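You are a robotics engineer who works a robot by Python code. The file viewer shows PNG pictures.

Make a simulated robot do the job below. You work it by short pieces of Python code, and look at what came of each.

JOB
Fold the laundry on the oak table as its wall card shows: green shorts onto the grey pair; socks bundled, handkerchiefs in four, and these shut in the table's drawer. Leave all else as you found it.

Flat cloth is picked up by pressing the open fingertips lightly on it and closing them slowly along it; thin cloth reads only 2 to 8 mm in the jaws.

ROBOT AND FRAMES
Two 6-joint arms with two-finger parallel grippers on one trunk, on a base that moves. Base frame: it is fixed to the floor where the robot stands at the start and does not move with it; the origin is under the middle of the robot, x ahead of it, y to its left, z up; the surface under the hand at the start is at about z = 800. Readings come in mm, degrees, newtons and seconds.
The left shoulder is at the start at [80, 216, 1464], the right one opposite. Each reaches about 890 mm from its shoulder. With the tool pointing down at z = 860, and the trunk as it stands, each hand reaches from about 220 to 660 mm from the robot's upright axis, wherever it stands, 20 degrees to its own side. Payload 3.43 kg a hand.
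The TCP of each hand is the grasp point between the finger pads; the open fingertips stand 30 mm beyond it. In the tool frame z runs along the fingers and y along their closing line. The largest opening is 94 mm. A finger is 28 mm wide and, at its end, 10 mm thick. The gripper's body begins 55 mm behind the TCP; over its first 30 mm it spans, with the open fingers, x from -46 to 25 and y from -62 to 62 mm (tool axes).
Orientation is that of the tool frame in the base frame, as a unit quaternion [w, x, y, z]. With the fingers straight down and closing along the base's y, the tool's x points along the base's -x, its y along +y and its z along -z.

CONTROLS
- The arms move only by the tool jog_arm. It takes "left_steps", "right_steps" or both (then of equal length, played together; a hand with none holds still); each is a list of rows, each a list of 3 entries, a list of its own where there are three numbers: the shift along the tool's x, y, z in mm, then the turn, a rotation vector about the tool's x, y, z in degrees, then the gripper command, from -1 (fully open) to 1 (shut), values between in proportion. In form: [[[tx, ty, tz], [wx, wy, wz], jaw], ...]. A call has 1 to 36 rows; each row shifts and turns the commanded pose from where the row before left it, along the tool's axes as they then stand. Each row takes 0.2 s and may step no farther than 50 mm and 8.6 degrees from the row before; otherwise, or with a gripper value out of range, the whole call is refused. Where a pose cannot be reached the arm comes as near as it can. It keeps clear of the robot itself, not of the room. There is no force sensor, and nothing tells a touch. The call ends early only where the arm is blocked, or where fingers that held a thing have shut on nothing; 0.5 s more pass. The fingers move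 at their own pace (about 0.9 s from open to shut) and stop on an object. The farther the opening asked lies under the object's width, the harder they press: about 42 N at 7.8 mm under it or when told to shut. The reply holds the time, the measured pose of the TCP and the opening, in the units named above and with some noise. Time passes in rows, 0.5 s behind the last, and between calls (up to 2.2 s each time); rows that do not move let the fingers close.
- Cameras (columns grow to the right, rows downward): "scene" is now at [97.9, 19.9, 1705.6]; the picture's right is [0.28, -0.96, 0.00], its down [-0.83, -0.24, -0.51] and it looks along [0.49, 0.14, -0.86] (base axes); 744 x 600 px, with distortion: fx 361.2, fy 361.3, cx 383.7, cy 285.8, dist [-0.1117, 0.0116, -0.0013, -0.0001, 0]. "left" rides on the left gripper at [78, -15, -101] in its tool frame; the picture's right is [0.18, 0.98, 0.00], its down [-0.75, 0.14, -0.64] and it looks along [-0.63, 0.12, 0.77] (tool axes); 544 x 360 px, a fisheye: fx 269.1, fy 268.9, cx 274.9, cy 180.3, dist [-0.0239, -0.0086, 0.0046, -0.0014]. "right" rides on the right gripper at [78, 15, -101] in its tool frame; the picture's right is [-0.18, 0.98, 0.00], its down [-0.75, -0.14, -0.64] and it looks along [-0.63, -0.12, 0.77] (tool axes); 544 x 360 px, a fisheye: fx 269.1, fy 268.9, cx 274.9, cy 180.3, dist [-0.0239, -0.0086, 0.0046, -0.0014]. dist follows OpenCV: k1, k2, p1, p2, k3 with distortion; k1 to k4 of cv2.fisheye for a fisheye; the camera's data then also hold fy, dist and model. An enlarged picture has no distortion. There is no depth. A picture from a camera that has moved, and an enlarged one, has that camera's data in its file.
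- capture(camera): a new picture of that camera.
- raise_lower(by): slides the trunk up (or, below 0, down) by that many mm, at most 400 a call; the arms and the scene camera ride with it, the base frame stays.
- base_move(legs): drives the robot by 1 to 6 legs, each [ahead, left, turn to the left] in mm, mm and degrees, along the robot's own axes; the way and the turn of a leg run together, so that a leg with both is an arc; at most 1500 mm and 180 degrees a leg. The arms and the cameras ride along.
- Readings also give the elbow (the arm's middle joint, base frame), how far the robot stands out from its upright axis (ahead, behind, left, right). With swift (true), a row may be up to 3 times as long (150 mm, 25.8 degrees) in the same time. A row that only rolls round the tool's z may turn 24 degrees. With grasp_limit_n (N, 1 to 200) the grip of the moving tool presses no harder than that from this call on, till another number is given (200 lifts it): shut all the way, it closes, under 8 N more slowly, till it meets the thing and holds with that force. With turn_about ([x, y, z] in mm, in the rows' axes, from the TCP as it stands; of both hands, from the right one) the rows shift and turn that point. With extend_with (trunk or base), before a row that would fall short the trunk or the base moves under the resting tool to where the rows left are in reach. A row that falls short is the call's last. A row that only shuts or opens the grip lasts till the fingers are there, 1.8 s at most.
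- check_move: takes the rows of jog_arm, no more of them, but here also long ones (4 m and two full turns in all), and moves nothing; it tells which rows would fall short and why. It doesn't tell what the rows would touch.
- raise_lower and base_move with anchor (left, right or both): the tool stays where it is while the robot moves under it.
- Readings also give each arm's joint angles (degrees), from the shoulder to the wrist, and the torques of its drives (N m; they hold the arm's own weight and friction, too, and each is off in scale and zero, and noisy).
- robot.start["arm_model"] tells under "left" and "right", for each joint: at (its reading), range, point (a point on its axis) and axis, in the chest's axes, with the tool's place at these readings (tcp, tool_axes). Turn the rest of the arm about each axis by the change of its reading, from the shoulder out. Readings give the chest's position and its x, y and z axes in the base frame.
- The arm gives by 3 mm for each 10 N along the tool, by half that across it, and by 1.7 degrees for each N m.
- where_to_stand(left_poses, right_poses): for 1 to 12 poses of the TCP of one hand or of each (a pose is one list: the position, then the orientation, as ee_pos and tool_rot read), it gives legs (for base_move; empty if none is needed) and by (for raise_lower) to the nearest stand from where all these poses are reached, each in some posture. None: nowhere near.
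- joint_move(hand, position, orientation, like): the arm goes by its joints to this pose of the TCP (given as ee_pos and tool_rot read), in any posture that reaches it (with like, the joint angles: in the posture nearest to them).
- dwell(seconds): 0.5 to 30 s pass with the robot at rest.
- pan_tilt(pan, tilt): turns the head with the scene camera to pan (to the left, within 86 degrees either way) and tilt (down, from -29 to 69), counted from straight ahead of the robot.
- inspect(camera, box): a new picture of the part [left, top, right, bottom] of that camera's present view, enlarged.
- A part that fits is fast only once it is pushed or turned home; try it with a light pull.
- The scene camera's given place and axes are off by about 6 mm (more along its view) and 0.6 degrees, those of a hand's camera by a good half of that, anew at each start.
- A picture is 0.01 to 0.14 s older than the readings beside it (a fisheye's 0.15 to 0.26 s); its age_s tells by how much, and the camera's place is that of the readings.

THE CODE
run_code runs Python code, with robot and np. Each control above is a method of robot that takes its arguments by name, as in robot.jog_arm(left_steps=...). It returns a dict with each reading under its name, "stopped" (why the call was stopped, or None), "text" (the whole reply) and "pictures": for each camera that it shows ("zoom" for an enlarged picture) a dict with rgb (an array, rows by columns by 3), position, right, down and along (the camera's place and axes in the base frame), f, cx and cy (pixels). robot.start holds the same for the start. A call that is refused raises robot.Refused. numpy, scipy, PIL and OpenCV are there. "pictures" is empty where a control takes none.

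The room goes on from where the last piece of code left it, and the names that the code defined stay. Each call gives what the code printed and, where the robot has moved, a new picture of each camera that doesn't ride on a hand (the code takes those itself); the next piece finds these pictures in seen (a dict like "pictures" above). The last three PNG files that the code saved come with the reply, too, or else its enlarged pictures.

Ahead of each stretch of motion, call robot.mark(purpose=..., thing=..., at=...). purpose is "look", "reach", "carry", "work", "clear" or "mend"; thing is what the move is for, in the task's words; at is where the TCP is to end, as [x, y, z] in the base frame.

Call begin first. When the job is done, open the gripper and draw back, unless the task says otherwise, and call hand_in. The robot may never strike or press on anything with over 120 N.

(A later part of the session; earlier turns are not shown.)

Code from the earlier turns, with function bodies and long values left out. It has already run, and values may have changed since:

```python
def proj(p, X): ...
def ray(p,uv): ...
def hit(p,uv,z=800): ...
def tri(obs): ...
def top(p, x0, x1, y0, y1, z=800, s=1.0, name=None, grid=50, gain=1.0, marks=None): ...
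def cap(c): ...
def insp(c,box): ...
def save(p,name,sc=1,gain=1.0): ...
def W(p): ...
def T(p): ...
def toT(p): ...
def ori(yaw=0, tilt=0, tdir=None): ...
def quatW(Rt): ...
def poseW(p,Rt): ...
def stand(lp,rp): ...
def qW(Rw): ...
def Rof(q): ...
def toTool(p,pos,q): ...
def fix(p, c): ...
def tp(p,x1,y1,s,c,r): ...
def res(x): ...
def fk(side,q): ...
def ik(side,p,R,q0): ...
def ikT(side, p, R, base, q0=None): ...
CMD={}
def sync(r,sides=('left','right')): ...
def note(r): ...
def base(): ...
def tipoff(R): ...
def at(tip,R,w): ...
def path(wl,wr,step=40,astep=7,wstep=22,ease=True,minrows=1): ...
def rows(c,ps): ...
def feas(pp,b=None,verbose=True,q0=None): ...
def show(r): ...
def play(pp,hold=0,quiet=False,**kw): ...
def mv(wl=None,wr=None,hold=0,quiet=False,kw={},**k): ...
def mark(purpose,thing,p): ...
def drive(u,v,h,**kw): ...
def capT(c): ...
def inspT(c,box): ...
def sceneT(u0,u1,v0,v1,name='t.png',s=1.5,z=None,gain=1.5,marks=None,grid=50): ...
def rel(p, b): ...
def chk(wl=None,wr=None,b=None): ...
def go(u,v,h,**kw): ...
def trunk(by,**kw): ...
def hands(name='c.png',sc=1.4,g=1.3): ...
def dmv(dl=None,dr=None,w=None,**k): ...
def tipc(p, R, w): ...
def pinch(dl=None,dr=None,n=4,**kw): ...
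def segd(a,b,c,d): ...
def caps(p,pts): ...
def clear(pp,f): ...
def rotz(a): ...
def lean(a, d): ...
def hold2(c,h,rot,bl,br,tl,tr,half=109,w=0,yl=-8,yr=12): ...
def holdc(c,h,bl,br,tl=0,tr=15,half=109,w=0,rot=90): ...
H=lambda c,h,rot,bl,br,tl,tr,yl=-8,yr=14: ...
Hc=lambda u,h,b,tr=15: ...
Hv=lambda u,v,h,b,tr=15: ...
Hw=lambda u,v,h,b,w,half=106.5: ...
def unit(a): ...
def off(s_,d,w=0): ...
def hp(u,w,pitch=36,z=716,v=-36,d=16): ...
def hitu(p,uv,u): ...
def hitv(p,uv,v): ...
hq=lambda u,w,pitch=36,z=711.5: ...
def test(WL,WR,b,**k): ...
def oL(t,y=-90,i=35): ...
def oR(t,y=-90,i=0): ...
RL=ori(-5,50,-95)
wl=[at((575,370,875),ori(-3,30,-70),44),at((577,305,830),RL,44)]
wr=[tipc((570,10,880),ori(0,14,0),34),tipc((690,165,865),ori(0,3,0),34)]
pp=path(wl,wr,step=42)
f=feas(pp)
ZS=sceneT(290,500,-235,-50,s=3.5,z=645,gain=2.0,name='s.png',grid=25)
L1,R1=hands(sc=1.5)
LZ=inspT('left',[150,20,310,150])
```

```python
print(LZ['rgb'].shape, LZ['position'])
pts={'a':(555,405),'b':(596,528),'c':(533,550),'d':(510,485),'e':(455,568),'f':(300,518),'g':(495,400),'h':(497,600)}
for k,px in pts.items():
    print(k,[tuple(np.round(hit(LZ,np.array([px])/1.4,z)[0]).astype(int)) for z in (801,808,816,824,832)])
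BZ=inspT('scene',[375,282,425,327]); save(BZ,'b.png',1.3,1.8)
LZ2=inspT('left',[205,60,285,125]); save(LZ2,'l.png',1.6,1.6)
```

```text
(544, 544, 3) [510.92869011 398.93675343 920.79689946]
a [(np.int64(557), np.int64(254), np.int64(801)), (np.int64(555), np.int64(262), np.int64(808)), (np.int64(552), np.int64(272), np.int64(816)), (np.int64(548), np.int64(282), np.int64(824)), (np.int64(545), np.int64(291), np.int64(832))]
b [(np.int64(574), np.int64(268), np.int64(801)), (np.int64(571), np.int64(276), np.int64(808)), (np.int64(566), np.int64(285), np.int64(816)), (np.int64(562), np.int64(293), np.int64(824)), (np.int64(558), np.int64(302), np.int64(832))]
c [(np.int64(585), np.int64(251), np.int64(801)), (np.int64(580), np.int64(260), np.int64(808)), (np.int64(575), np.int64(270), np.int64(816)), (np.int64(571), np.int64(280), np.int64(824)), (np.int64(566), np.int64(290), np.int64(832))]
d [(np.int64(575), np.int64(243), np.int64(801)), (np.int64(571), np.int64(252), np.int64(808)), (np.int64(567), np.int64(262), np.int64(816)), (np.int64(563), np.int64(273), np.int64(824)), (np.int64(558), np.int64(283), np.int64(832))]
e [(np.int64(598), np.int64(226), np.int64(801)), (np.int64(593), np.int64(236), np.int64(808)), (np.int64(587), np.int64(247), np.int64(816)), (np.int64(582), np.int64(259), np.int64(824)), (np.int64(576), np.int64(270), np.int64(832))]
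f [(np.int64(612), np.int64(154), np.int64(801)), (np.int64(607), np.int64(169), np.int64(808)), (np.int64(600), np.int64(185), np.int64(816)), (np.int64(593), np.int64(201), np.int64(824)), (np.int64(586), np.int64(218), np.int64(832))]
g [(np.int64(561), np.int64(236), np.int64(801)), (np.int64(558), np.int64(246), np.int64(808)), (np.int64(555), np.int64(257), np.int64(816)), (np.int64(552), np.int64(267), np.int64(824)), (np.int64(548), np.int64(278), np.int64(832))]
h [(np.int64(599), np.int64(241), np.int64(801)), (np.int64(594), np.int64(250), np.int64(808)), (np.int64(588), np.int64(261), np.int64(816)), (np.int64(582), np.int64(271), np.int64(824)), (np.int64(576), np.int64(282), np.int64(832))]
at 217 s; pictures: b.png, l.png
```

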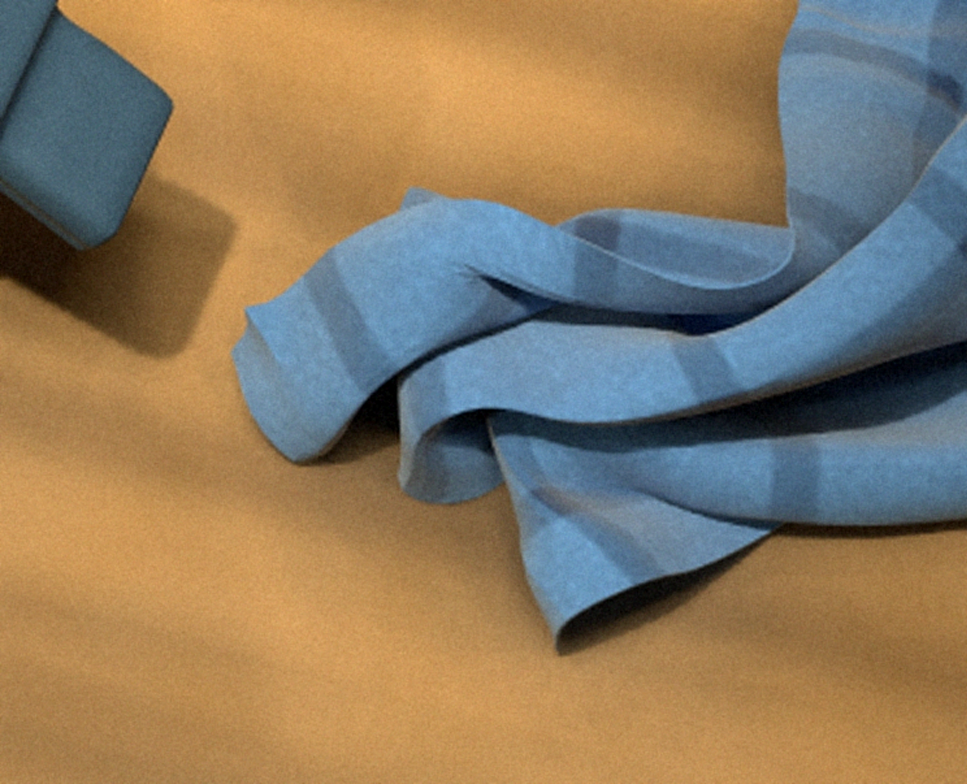

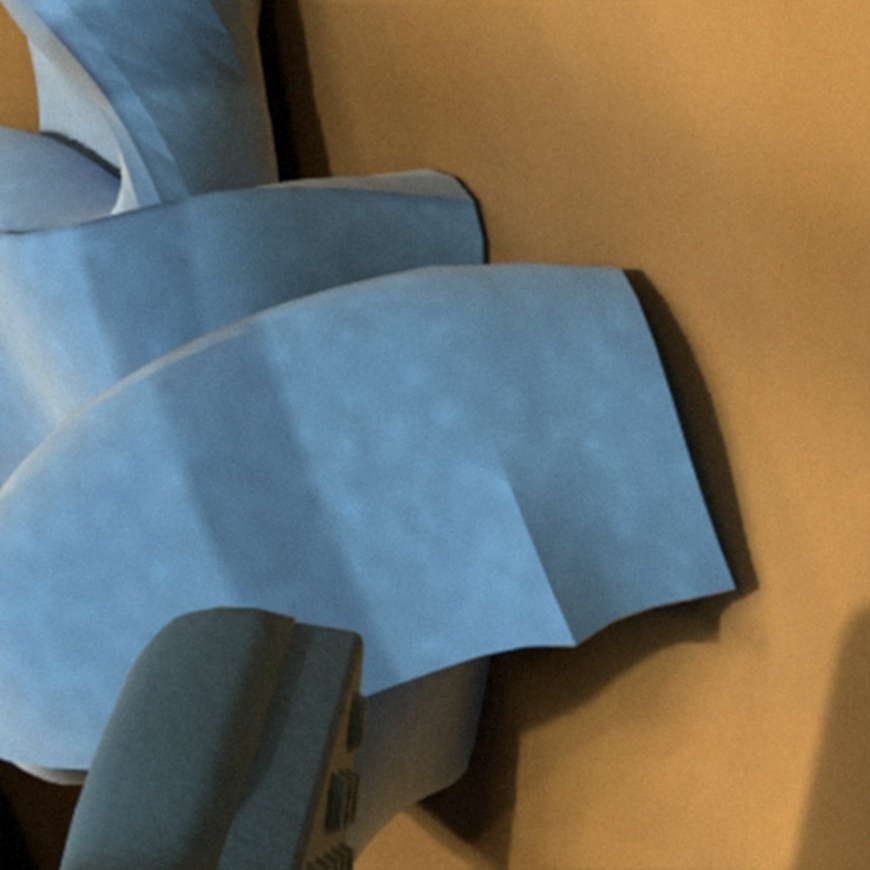

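```python
RL=lean(4,-55)@ori(35,0); RR=lean(3,-90)@ori(0,0)
def low(p,R,w,z):
    # pose with the middle of the fingertips over p (u,v) and the lowest fingertip corner at z
    P=np.array([p[0],p[1],0.])-R[:,2]*30
    zs=min((P+R@[x,y,30])[2] for x in (-14,14) for y in (-w/2-10,w/2+10))
    P[2]+=z-zs; return [P,R,w]
wl=[low((572,280),lean(18,-75)@ori(25,0),30,850),low((568.6,262),RL,26,838),low((568.6,262),RL,26,800)]
wr=[low((696,180),RR,34,855),low((699,185),RR,34,835),low((699,185),RR,34,800)]
pp=path(wl,wr,step=[30,25,12]); f=feas(pp); clear(pp,f)
print(np.round([p[0]+p[1][:,2]*30 for p in pp['left']]))
```

```text
left 13 err 0.0 bad [] qmin [ -12.    8.   78.    3. -106.  -10.] qmax [ 15.  14. 103.  46. -99.  47.] dq 8.1 elbz 1004 camz 926
right 13 err 0.6 bad [] qmin [-27.  38.  12.  -3. -95.  25.] qmax [-25.  56.  59.  -1. -70.  28.] dq 8.7 elbz 1097 camz 932
clearance [112, 101, 91, 81, 67, 50, 34, 14, 0, -2, -2, -1, -1] (3, 5)
[[577. 304. 836.]
 [576. 301. 846.]
 [575. 298. 852.]
 [575. 293. 856.]
 [574. 289. 858.]
 [573. 284. 859.]
 [572. 278. 858.]
 [570. 269. 852.]
 [569. 262. 842.]
 [569. 262. 833.]
 [569. 262. 822.]
 [569. 262. 809.]
 [569. 262. 802.]]
at 217 s; pictures: none, as the robot has not moved
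```

```python
pp=path(wl,None,step=[30,25,12]); pp2={'left':pp['left'],'right':[CMD['right']]*len(pp['left'])}; f=feas(pp2); clear(pp2,f)
mark('reach',"blue handkerchief, near corner",wl[-1][0])
r=play(pp)
LZ=inspT('left',[190,50,350,190]); save(LZ,'l.png',1.5,1.6)
BZ=inspT('scene',[370,272,430,327]); save(BZ,'b.png',1.1,1.8)
```

```text
left 13 err 0.0 bad [] qmin [ -12.    8.   78.    3. -106.  -10.] qmax [ 15.  14. 103.  46. -99.  47.] dq 8.1 elbz 1004 camz 926
right 13 err 0.0 bad [] qmin [-25.  38.  60.  -1. -95.  25.] qmax [-25.  38.  60.  -1. -95.  25.] dq 0.0 elbz 1095 camz 992
clearance [113, 103, 94, 84, 75, 65, 54, 38, 29, 33, 40, 45, 46] (3, 5)
left tcp [567.2 264.1 832.3] tip [568.4 262.3 802.4] err [-0.2  0.3  0.8] rot [ 0.1 -0.2  0.1] w 27.8 tq [1.98, 8.55, 0.87, 6.99, 0.17, -0.03, -0.22]
right tcp [689.4 164.4 893.9] tip [677.  164.4 863.2] err [ 0.9 -0.6 -1.1] rot [-0.1 -0.2  0. ] w 35.4 tq [1.13, 21.89, 0.32, 7.3, 0.37, 0.25, 0.04]
t 220.1 stopped None base [  78.9  142.5    0.  1358.1]
at 220 s; pictures: scene, l.png, b.png
```

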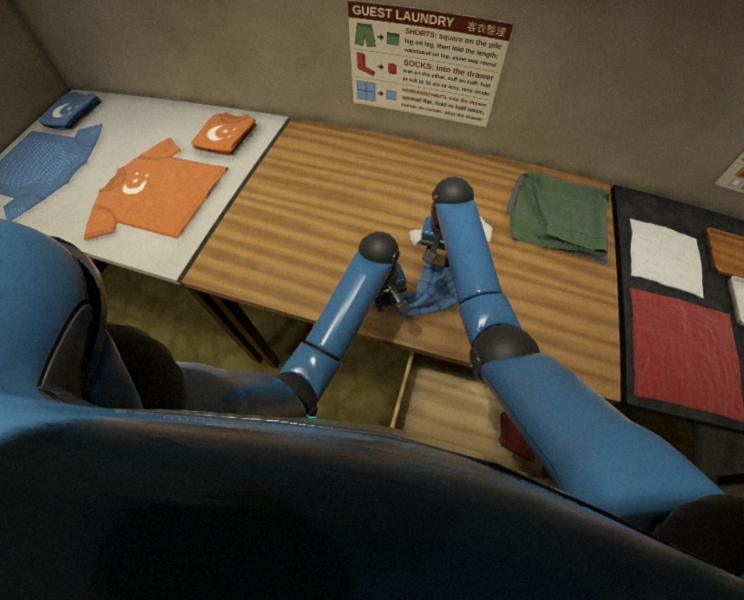

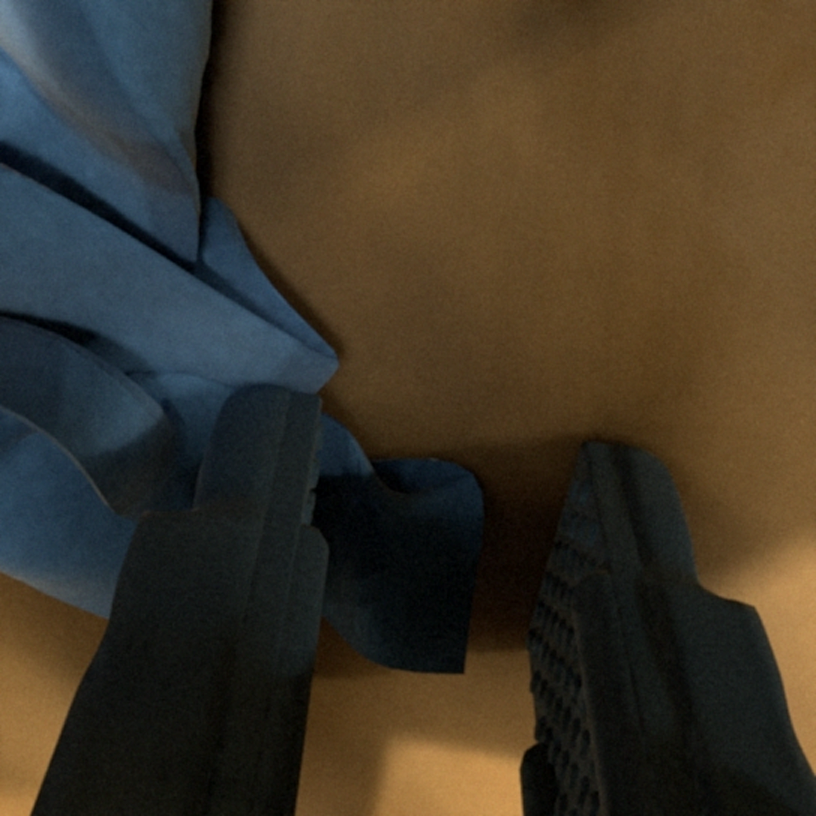

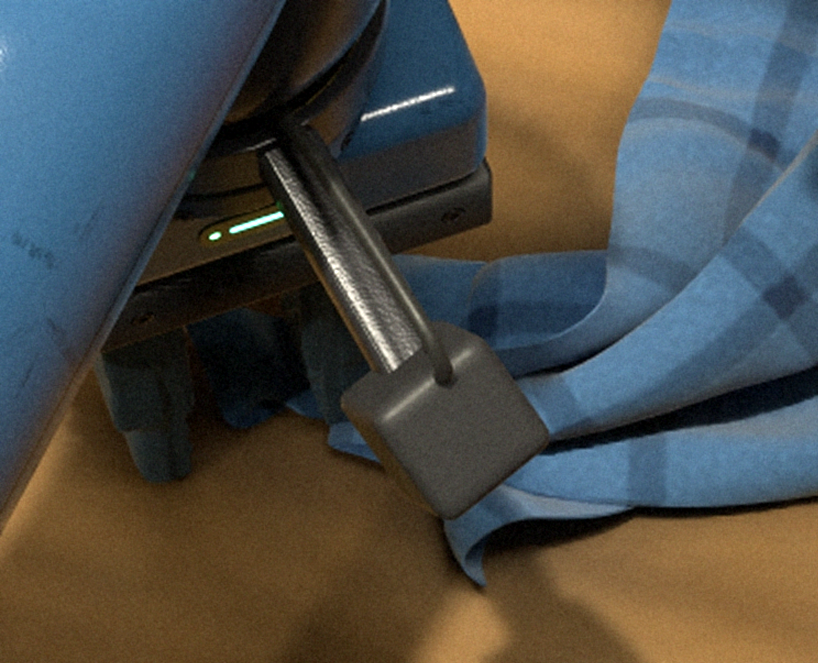

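```python
r=pinch(dl=(1.5,-2,0),n=3)
RR=lean(3.5,0)@lean(3,-90)@ori(0,0)
RL2=lean(24,-75)@ori(30,0)
wl=[tipc((570,262,808),lean(16,-70)@ori(33,0),0),tipc((570,264,814),RL2,0),tipc((570,264,814),RL2,0)]
wr=[low((694,174),RR,34,856),low((699,185),RR,34,832),low((699,185),RR,34,799.6)]
pp=path(wl,wr,step=[20,22,12]); f=feas(pp); clear(pp,f)
mark('reach',"blue handkerchief, far corner",wr[-1][0])
if r['left_gripper_width']>0.8 and f['right'][1].max()<2:
    r=play(pp)
LZ=inspT('left',[170,30,370,200]); RZ=inspT('right',[190,40,390,210]); save(np.hstack([LZ['rgb'],RZ['rgb']]),'c.png',1.3,1.8)
```

```text
left tcp [567.9 262.2 832.2] tip [569.1 260.4 802.3] err [-1.   0.4  0.7] rot [-0.1 -0.3  0.1] w 2.2 tq [1.58, 8.6, 0.66, 6.05, 0.27, 0.04, -0.15]
right tcp [689.1 164.5 894.1] tip [676.7 164.5 863.4] err [ 0.6 -0.5 -0.9] rot [-0.1 -0.2  0. ] w 35.4 tq [1.46, 22.1, 0.31, 7.57, 0.3, 0.2, 0.05]
t 226.4 stopped None base [  78.5  142.6    0.  1358. ]
left 7 err 0.0 bad [] qmin [-10.   5.  94.   6. -98.  34.] qmax [ -0.   8.  97.  23. -95.  46.] dq 6.6 elbz 1000 camz 934
right 7 err 0.0 bad [] qmin [-27.  38.  32.  -4. -95.  25.] qmax [-25.  46.  59.  -2. -77.  28.] dq 6.8 elbz 1097 camz 928
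clearance [50, 47, 40, 34, 30, 29, 29] (3, 5)
left tcp [566.1 275.7 841.4] tip [581.5 270.6 812.5] err [-0.7 -0.1 -0. ] rot [ 0.2 -0.2 -0.1] w 2.2 tq [1.74, 9.28, 0.15, 6.88, 0.55, 0.07, -0.14]
right tcp [698.6 186.3 832.2] tip [686.5 184.7 801.4] err [ 1.4 -0.3  0.4] rot [0.1 0.2 0.2] w 35.4 tq [1.18, 23.21, 0.4, 6.47, 0.43, 0.26, -0.02]
t 228.1 stopped None base [  78.3  142.5    0.  1358.1]
at 228 s; pictures: scene, c.png
```

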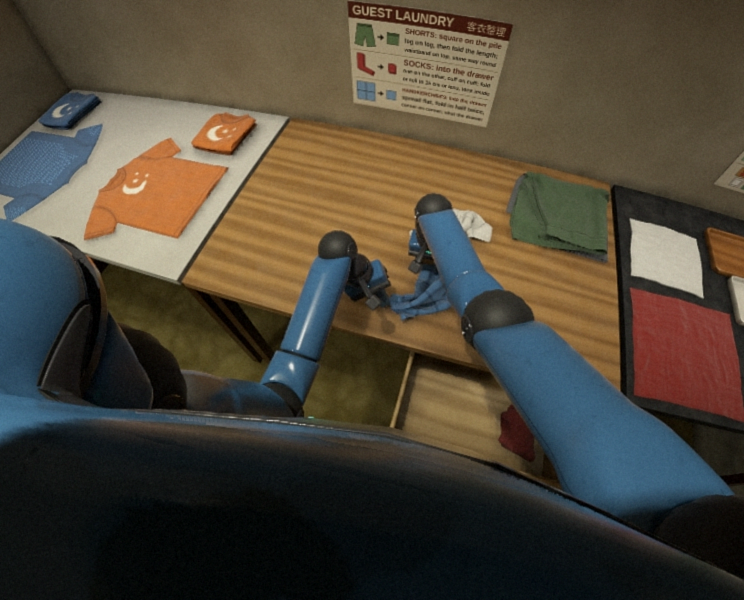

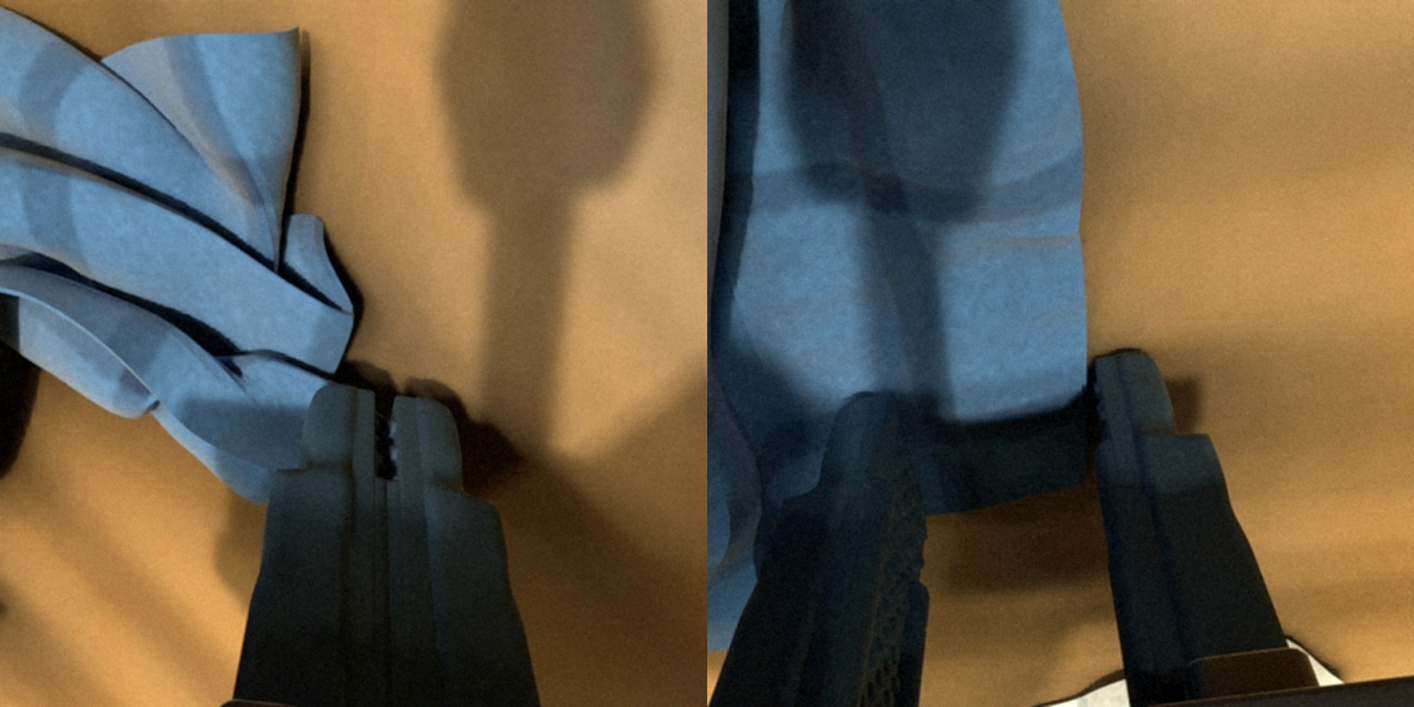

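```python
RR=lean(3.0,0)@lean(1.2,-90)@ori(0,0)
pp={'right':[low((699,185-d),RR,w,799.0) for d,w in ((0,34),(3,26),(6,18),(9,10),(12,0))]}
r=play(pp,hold=1)
RZ=inspT('right',[190,40,390,210]); save(RZ,'c.png',1.3,1.8)
```

```text
left tcp [566.1 275.9 841.3] tip [581.4 270.8 812.4] err [-0.8  0.1 -0.1] rot [ 0.2 -0.2 -0.1] w 2.2 tq [1.82, 8.65, 0.49, 7.19, 0.59, 0.14, -0.1]
right tcp [699.1 173.6 831.7] tip [686.7 173.  801. ] err [1.7 0.  1.8] rot [ 0.2  0.1 -0.2] w 2.4 tq [1.65, 19.88, -0.03, 5.3, 0.13, 0.08, 0.02]
t 229.5 stopped None base [  78.1  142.6    0.  1358. ]
at 229 s; pictures: scene, c.png
```

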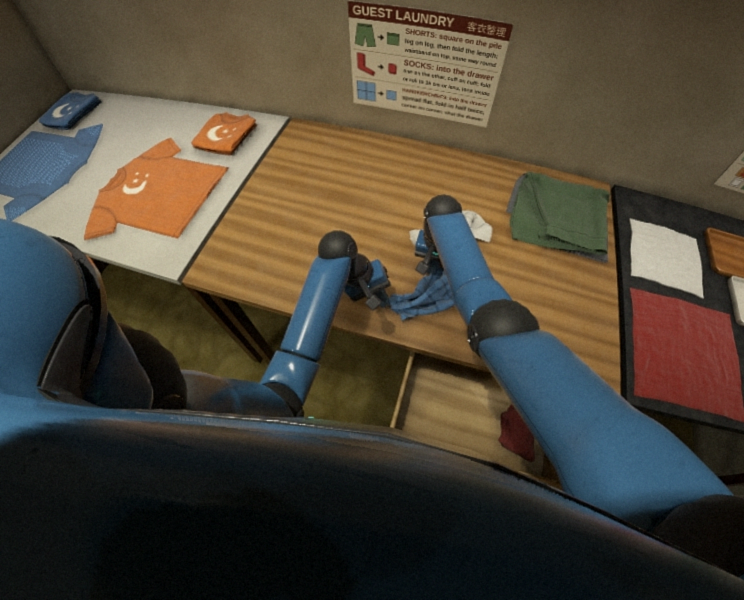

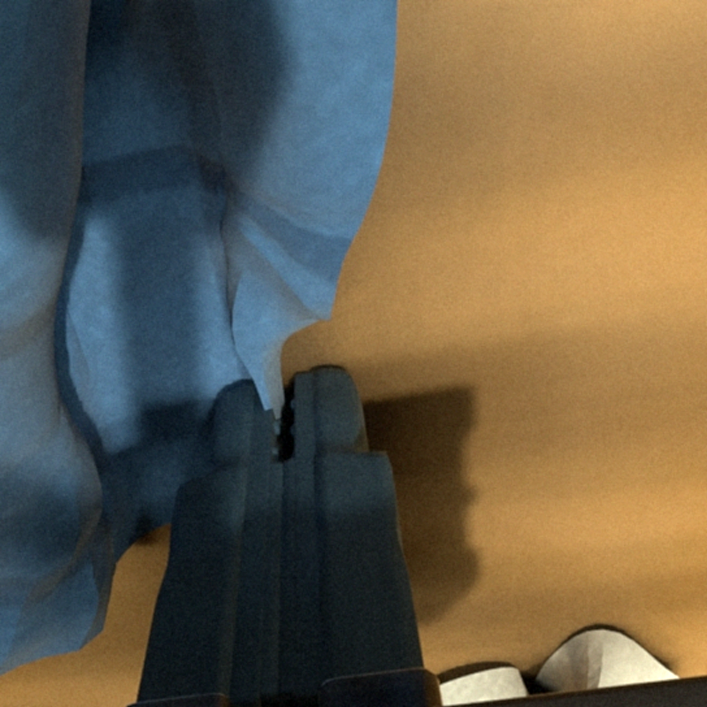

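```python
def oL(t,y=0,i=25): return lean(t,0)@lean(i,-90)@ori(y,0)
wl=[tipc((568,264,850),lean(5,0)@lean(24,-78)@ori(25,0),0),tipc((555,262,900),oL(22,15),0),tipc((505,250,955),oL(43,5),0),tipc((447,240,975),oL(54),0)]
wr=[tipc((690,165,848),oR(6,-8),0),tipc((650,118,900),oR(18,-35),0),tipc((540,68,955),oR(40,-72,3),0),tipc((447,52,975),oR(54,-90,5),0)]
pp=path(wl,wr,step=[22,30,34,30]); f=feas(pp); clear(pp,f)
tp=lambda p:p[0]+p[1][:,2]*30
print(np.round([np.linalg.norm(tp(a)-tp(b)) for a,b in zip(pp['left'],pp['right'])]))
```

```text
left 17 err 0.0 bad [] qmin [ -9. -39.  99.  23. -97.  -9.] qmax [  1.   5. 144.  25. -51.  33.] dq 7.1 elbz 994 camz 949
right 17 err 0.0 bad [] qmin [-46. -33.  43. -34. -97.  27.] qmax [-24.  42. 144.  -2. -68. 134.] dq 13.3 elbz 994 camz 938
clearance [43, 42, 41, 41, 43, 47, 49, 52, 55, 57, 58, 59, 59, 62, 65, 67, 68] (3, 5)
[158. 157. 157. 159. 163. 168. 172. 175. 177. 179. 181. 183. 185. 186.
 187. 188. 188.]
at 229 s; pictures: none, as the robot has not moved
```

```python
mark('work',"blue handkerchief: spread flat",(447,146,1000))
r=play(pp)
L1,R1=hands(sc=1.4)
S=inspT('scene',[310,230,530,410]); save(S,'s.png',1.3,1.7)
```

```text
left tcp [424.5 253.  990.8] tip [438.2 240.3 963.5] err [-0.5  0.3 -0.2] rot [0.2 0.1 0.1] w 2.2 tq [1.45, -3.2, 0.58, 7.77, 0.41, 0.9, -0.19]
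right tcp [422.8  48.9 992.3] tip [448.   37.6 974. ] err [ 0.  -0.4 -0.3] rot [0.  0.2 0.1] w 2.2 tq [1.31, 0.71, 0.44, 8.12, -0.13, 0.9, 0.09]
t 234.0 stopped None base [  78.9  142.7    0.  1358. ]
at 234 s; pictures: scene, c.png, s.png
```

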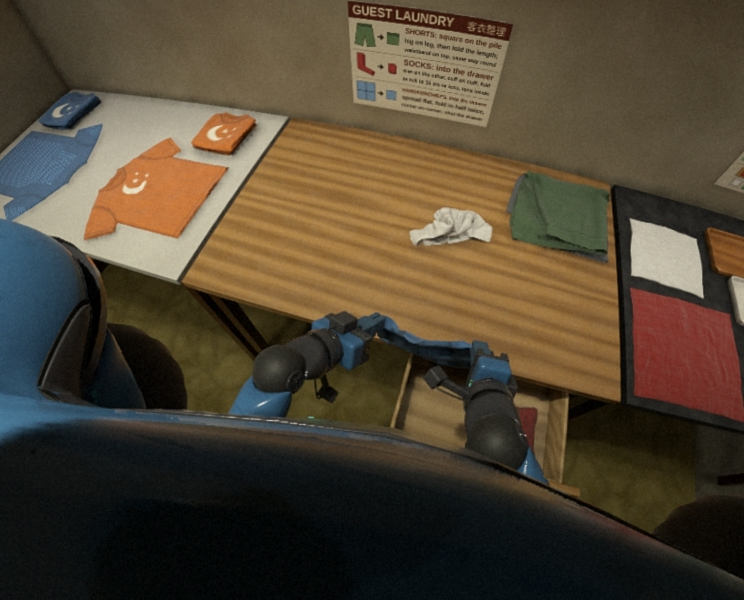

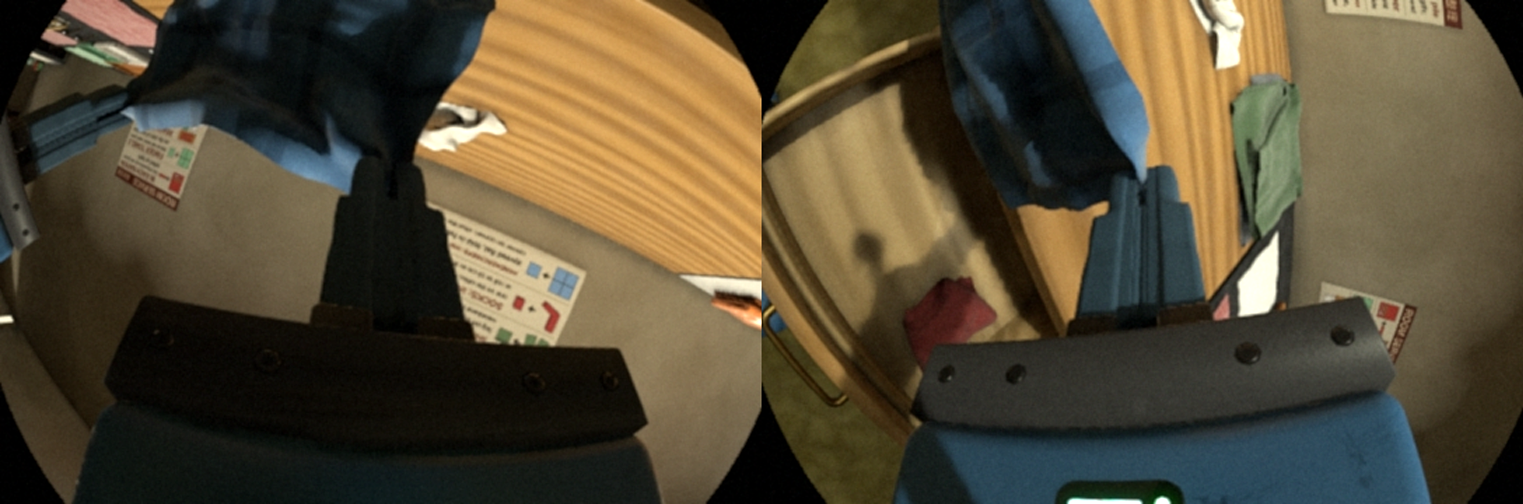

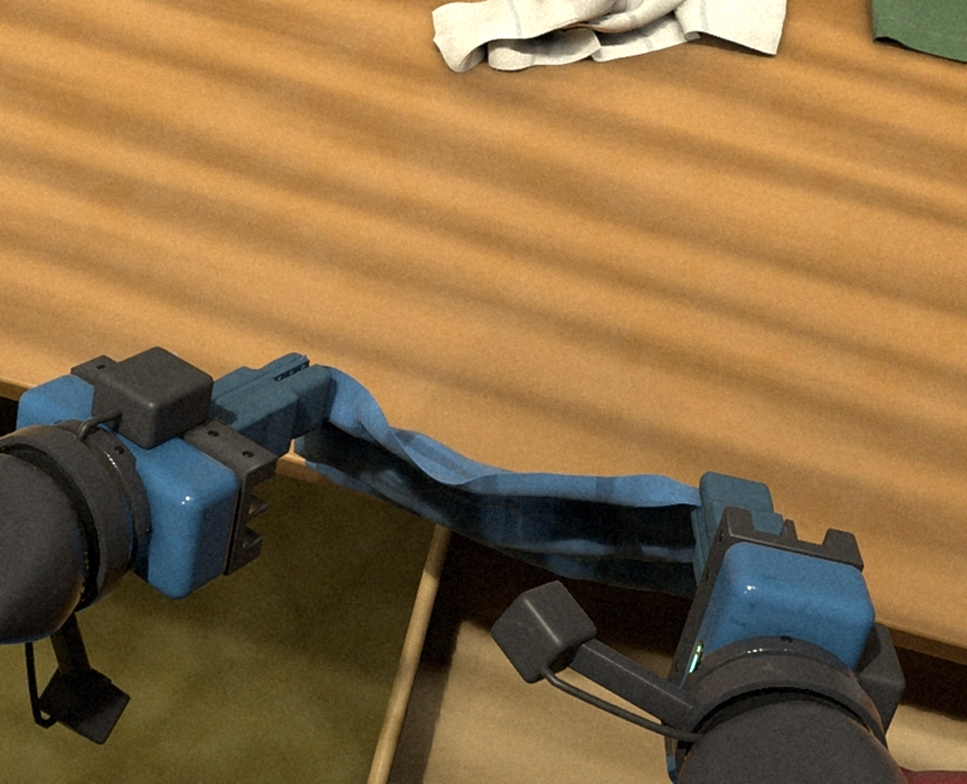

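```python
for px in ((300,450),(400,500),(500,550),(600,582),(690,592)):
    print(px,[tuple(np.round(hitu(S,np.array([px])/1.3,u)[0]).astype(int).tolist()) for u in (430,450,475)])
LZ=inspT('left',[60,0,380,160]); save(LZ,'l.png',1.8,3.0)
RZ=inspT('right',[110,0,330,180]); save(RZ,'r.png',1.5,3.0)
save(inspT('scene',[365,300,495,380]),'s.png',1.5,3.0)
```

```text
(300, 450) [(430, 239, 939), (450, 245, 888), (475, 253, 823)]
(400, 500) [(430, 189, 911), (450, 192, 858), (475, 195, 791)]
(500, 550) [(430, 137, 882), (450, 136, 826), (475, 134, 756)]
(600, 582) [(430, 87, 877), (450, 81, 821), (475, 75, 750)]
(690, 592) [(430, 47, 897), (450, 38, 843), (475, 28, 774)]
at 234 s; pictures: l.png, r.png, s.png
```

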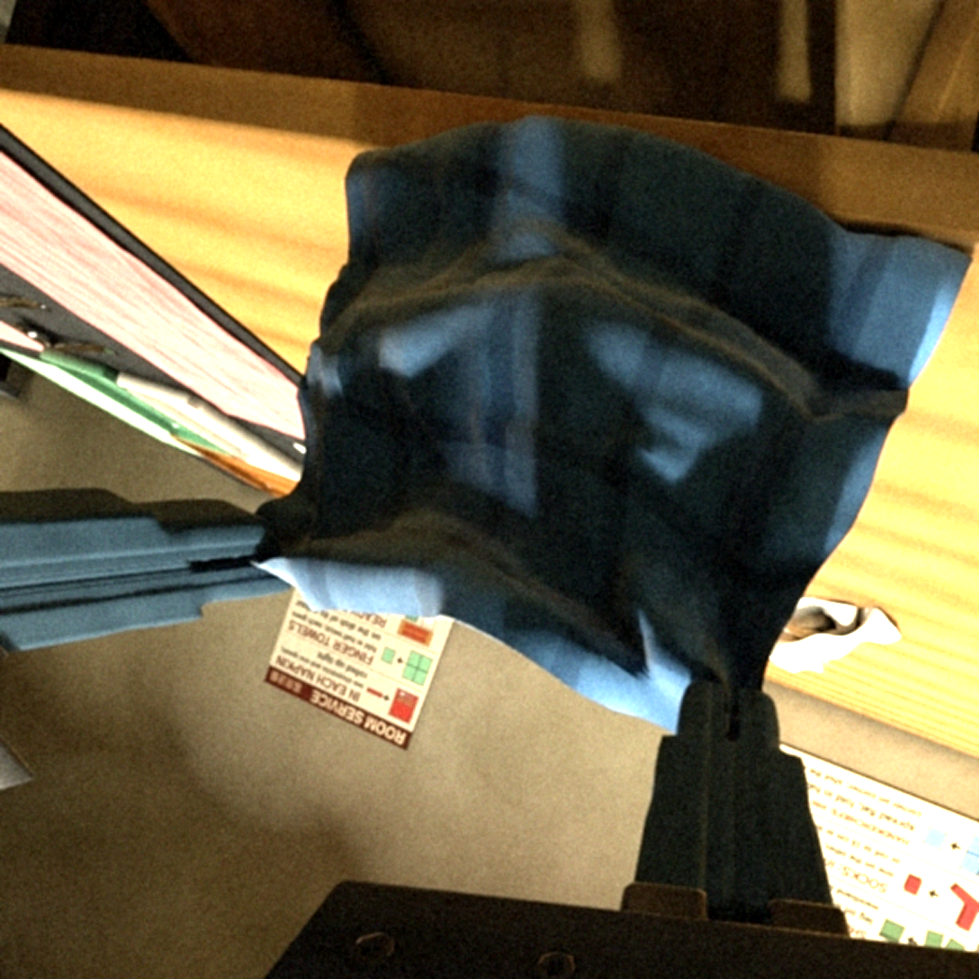

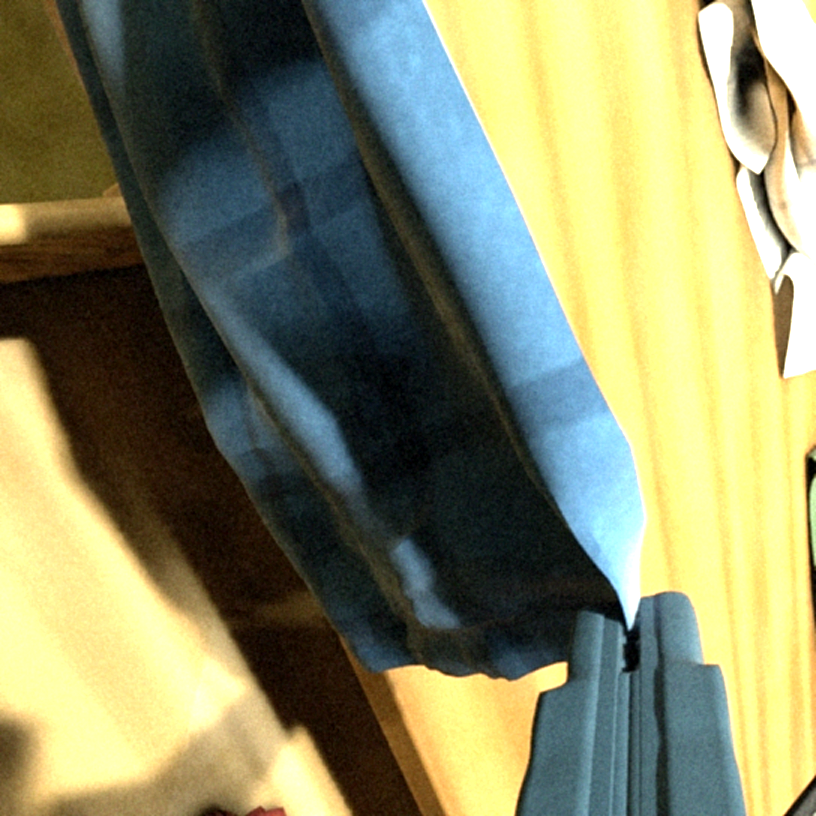

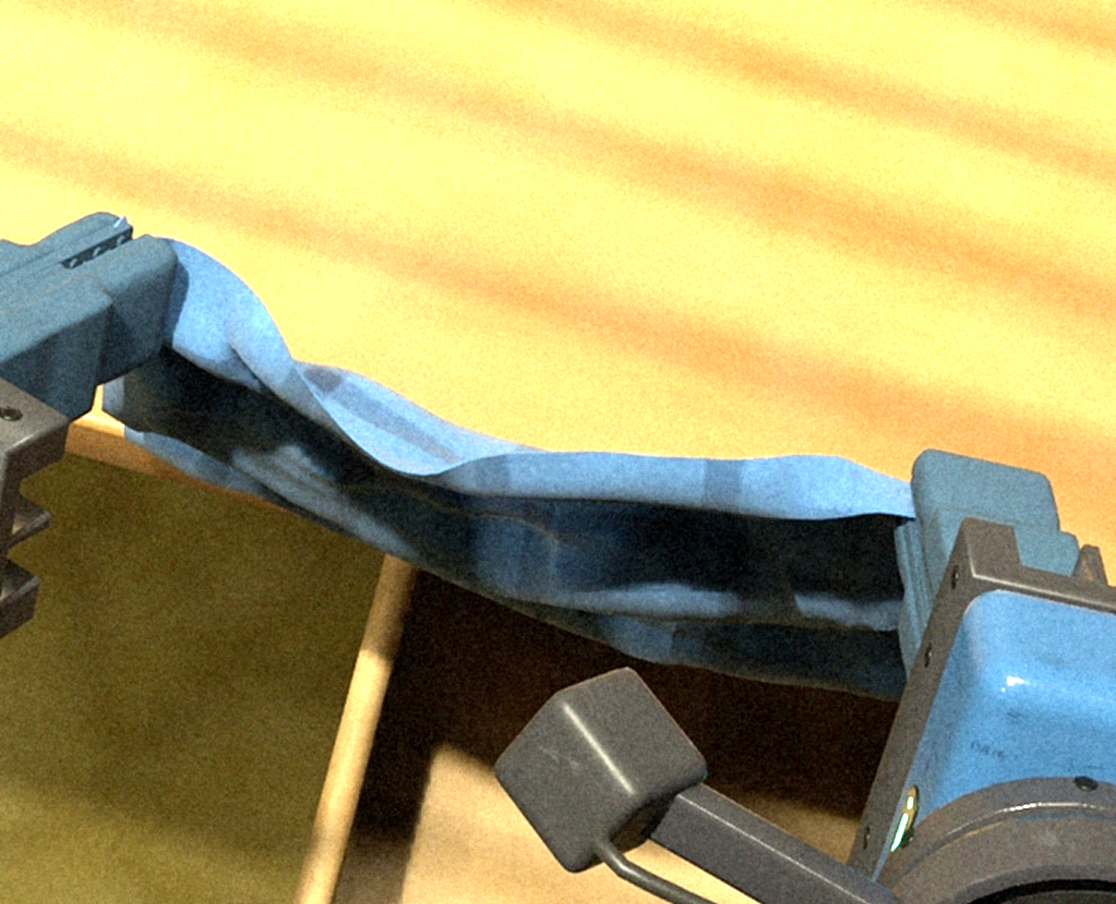

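```python
S2=inspT('scene',[365,300,495,380])
print(tri([(LZ,np.array([972,255])/1.8),(S2,np.array([125,432])/1.5)]))
print(tri([(LZ,np.array([352,157])/1.8),(RZ,np.array([370,668])/1.5)]))
print(LZ['position'],RZ['position'])
for px in ((972,255),(352,157),(540,117),(905,400),(310,350),(700,150)):
    print(px,[tuple(np.round(hitu(LZ,np.array([px])/1.8,u)[0]).astype(int).tolist()) for u in (440,460,477,500)])
```

```text
(array([473.36102324, 248.51298445, 808.50287331]), [array([1.8, 2.7]), array([2.6, 2.9])])
(array([455.21247146,  18.8912095 , 828.31610309]), [array([2.3, 3.5]), array([-2.2,  1.9])])
[306.73895097 281.04963537 984.73541671] [ 342.15398367  121.21087593 1066.8957259 ]
(972, 255) [(440, 254, 843), (460, 250, 821), (477, 246, 803), (500, 242, 779)]
(352, 157) [(440, 43, 843), (460, 7, 821), (477, -23, 803), (500, -64, 779)]
(540, 117) [(440, 113, 823), (460, 87, 798), (477, 66, 778), (500, 37, 750)]
(905, 400) [(440, 253, 880), (460, 248, 864), (477, 245, 851), (500, 240, 833)]
(310, 350) [(440, 53, 907), (460, 19, 895), (477, -10, 886), (500, -50, 872)]
(700, 150) [(440, 170, 826), (460, 153, 802), (477, 139, 782), (500, 120, 755)]
at 234 s; pictures: 492_zoom.png
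```

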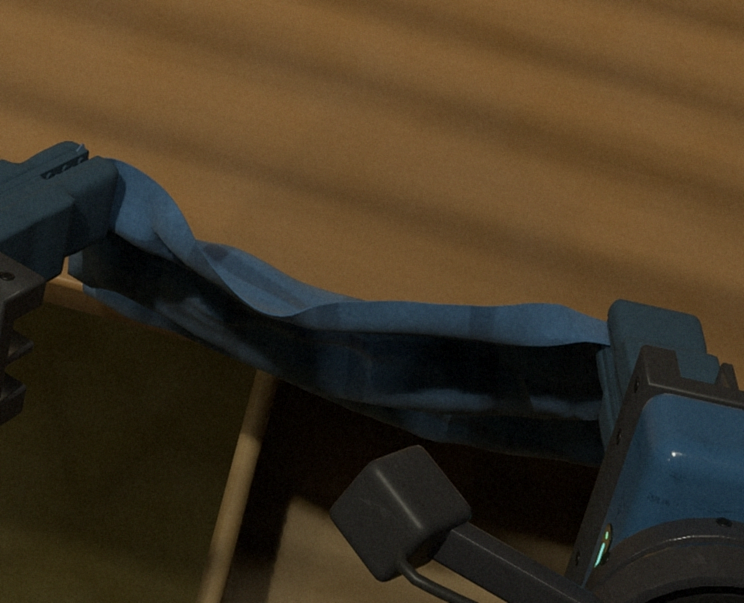

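```python
trunk(85)
LZ=inspT('left',[60,0,380,160]); save(LZ,'l.png',1.8,3.0)
RZ=inspT('right',[110,0,330,180]); save(RZ,'r.png',1.5,3.0)
S2=inspT('scene',[355,290,505,400]); save(S2,'s.png',1.5,3.0)
```

```text
left tcp [ 424.3  253.3 1075.1] tip [ 438.   240.7 1047.7] err [0. 0. 0.] rot [0. 0. 0.] w 2.2 tq [1.99, -2.87, 0.33, 8.33, 0.33, 0.74, -0.1]
right tcp [ 422.7   49.  1076.8] tip [ 447.8   37.7 1058.4] err [0. 0. 0.] rot [0. 0. 0.] w 2.2 tq [1.14, 1.2, 0.42, 8.82, -0.11, 0.84, 0.02]
t 235.6 stopped None base [  78.6  142.5    0.  1443.5]
at 237 s; pictures: scene, l.png, r.png, s.png
```

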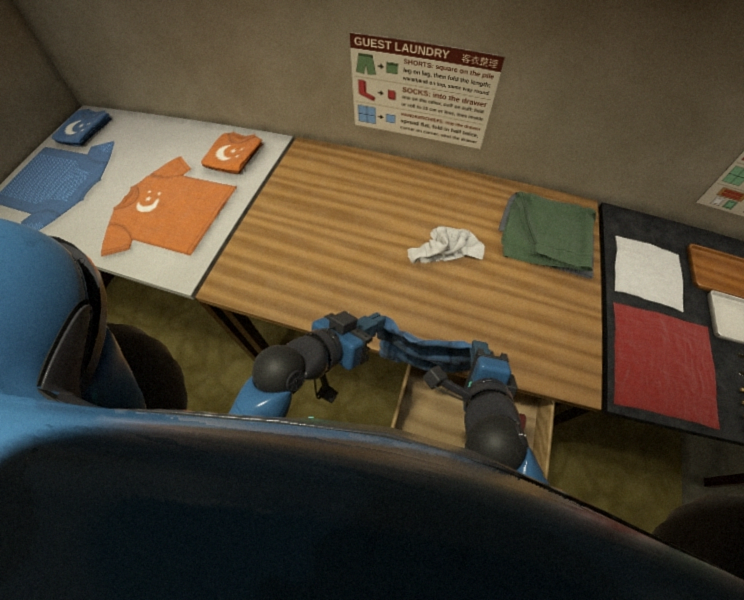

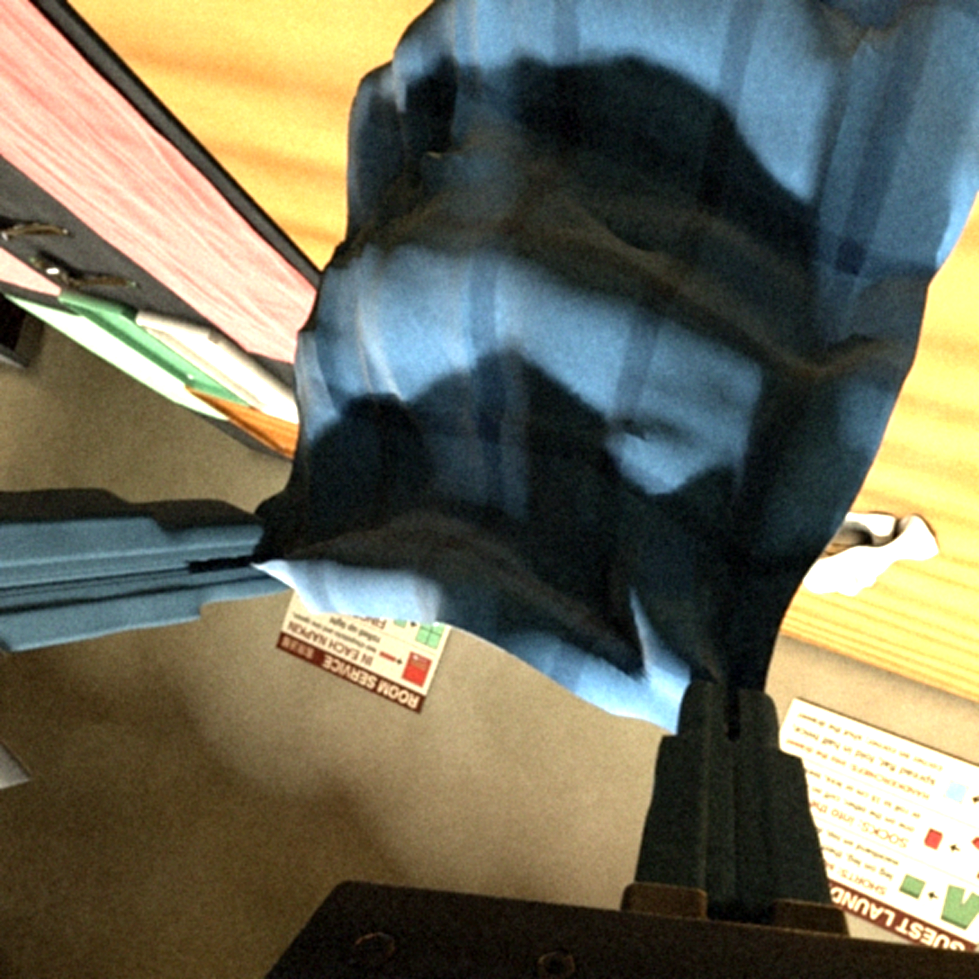

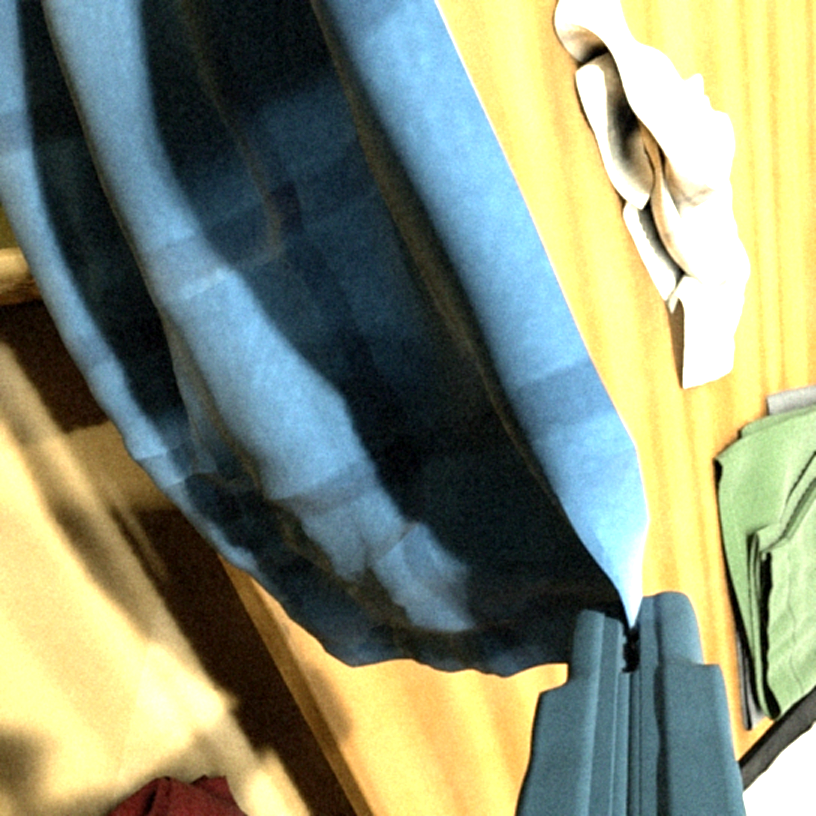

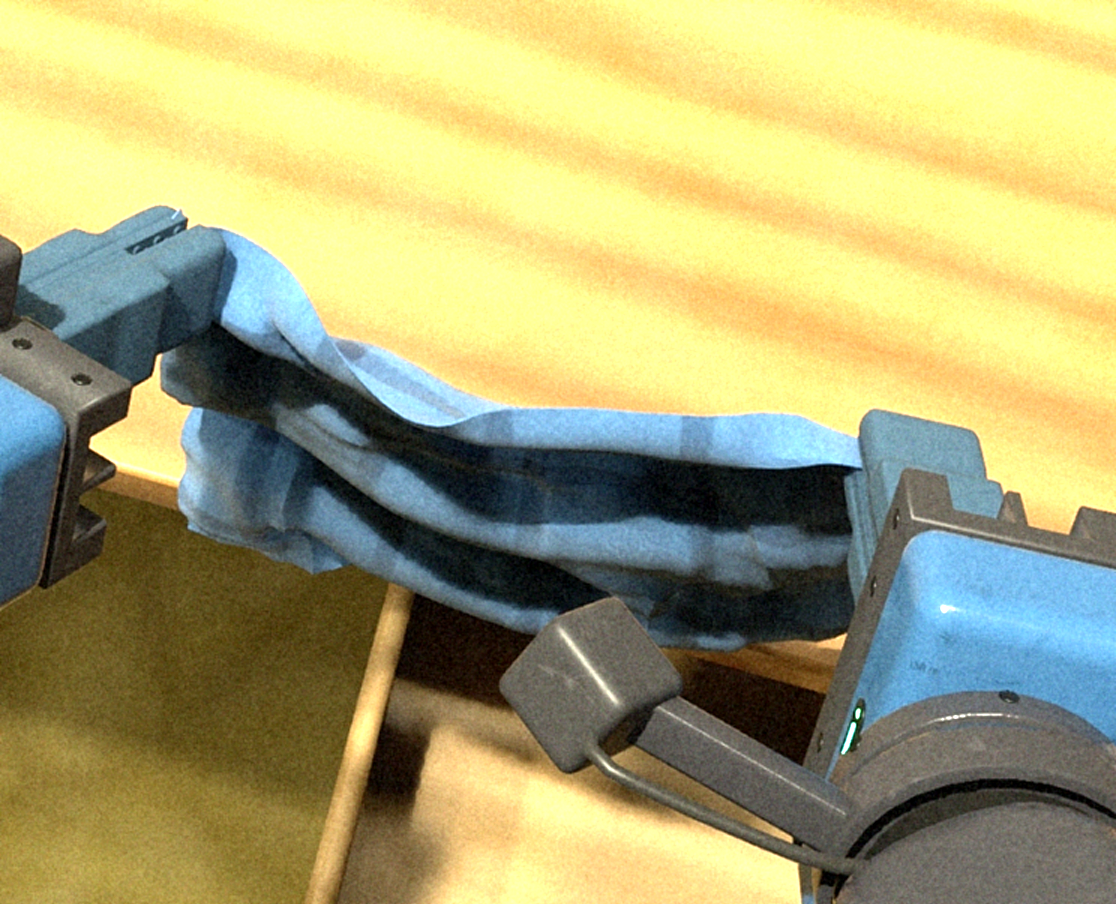

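```python
print(tri([(LZ,np.array([360,82])/1.8),(RZ,np.array([350,665])/1.5)]))
print(tri([(LZ,np.array([400,45])/1.8),(RZ,np.array([250,570])/1.5)]))
for px in ((190,528),(315,572),(530,632),(740,648),(848,630)):
    print(px,[tuple(np.round(hit(S2,np.array([px])/1.5,z)[0]).astype(int).tolist()) for z in (810,830,860,900)])
L1,R1=hands(sc=1.5,g=2.0)
```

```text
(array([457.00319218,  12.99023129, 887.61803481]), [array([ 6.5, 10.9]), array([-6.2,  4.9])])
(array([434.34962005,  63.73433538, 901.98415926]), [array([5.4, 9.9]), array([-5.6,  4.3])])
(190, 528) [(460, 243, 810), (453, 241, 830), (443, 238, 860), (430, 234, 900)]
(315, 572) [(457, 197, 810), (450, 196, 830), (441, 195, 860), (428, 193, 900)]
(530, 632) [(457, 122, 810), (451, 123, 830), (441, 124, 860), (428, 125, 900)]
(740, 648) [(472, 52, 810), (465, 55, 830), (455, 58, 860), (441, 63, 900)]
(848, 630) [(489, 18, 810), (482, 21, 830), (471, 26, 860), (456, 32, 900)]
at 237 s; pictures: c.png
```

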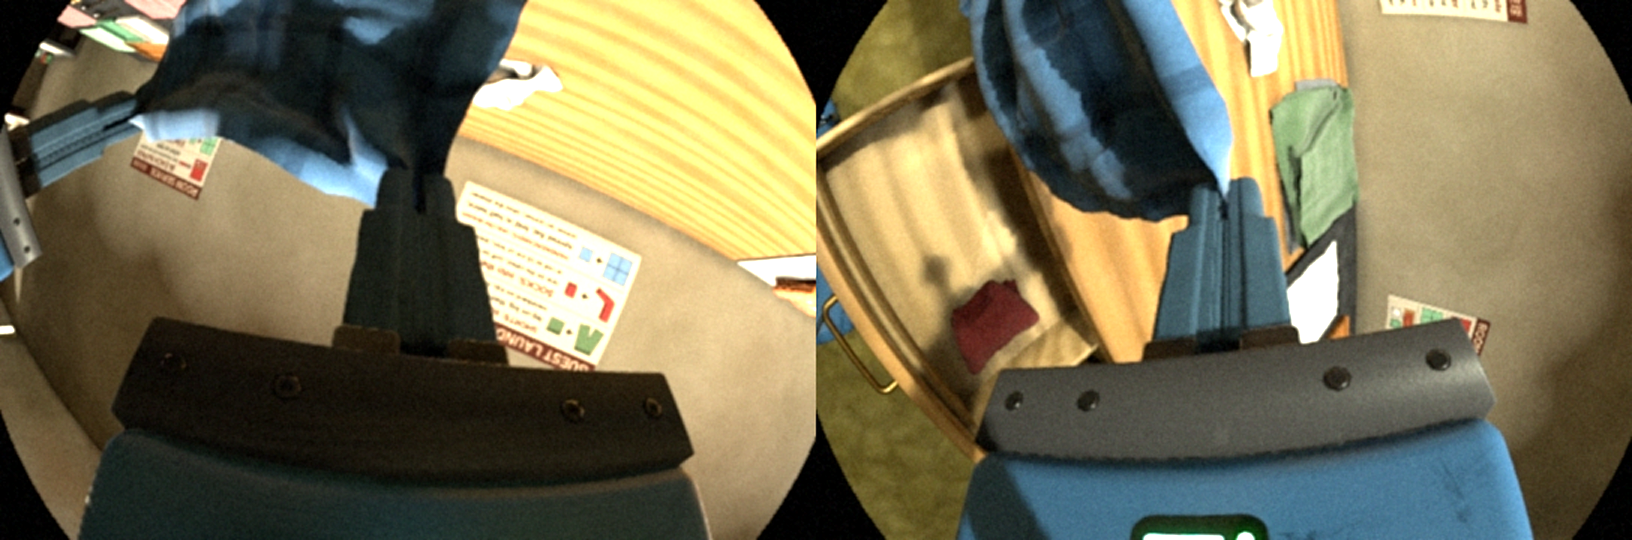

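```python
prof=[(415,1025,42),(400,978,33),(470,930,30),(560,872,22),(640,832,16),(690,816,14)]
sep=[(243,48),(246,44),(247,43),(247,43),(247,43),(247,43)]
wl=[tipc((u,s[0],z+(2 if i>3 else 0)),oL(t,0,25),0) for i,((u,z,t),s) in enumerate(zip(prof,sep))]
wr=[tipc((u,s[1],z),oR(t,-90,5),0) for (u,z,t),s in zip(prof,sep)]
pp=path(wl,wr,step=[24,24,28,28,24,20]); f=feas(pp); clear(pp,f)
print(np.round([tp(a) for a in pp['right']]))
```

```text
left 19 err 0.0 bad [] qmin [ -9. -40.  55.  22. -74. -10.] qmax [ -1.  23. 144.  27. -54.  -5.] dq 7.2 elbz 1080 camz 914
right 19 err 0.0 bad [] qmin [-47. -33.  59. -32. -77. 100.] qmax [-11.  23. 144.   2. -67. 134.] dq 6.8 elbz 1080 camz 949
clearance [70, 74, 78, 81, 82, 83, 84, 84, 84, 84, 84, 84, 84, 83, 83, 83, 83, 83, 83] (3, 5)
[[ 436.   51. 1050.]
 [ 419.   49. 1031.]
 [ 408.   46. 1009.]
 [ 401.   44.  985.]
 [ 405.   44.  966.]
 [ 428.   43.  952.]
 [ 456.   43.  938.]
 [ 480.   43.  923.]
 [ 502.   43.  908.]
 [ 524.   43.  894.]
 [ 546.   43.  880.]
 [ 567.   43.  868.]
 [ 588.   43.  857.]
 [ 608.   43.  846.]
 [ 627.   43.  837.]
 [ 646.   43.  830.]
 [ 664.   43.  823.]
 [ 682.   43.  818.]
 [ 690.   43.  816.]]
at 237 s; pictures: none, as the robot has not moved
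```

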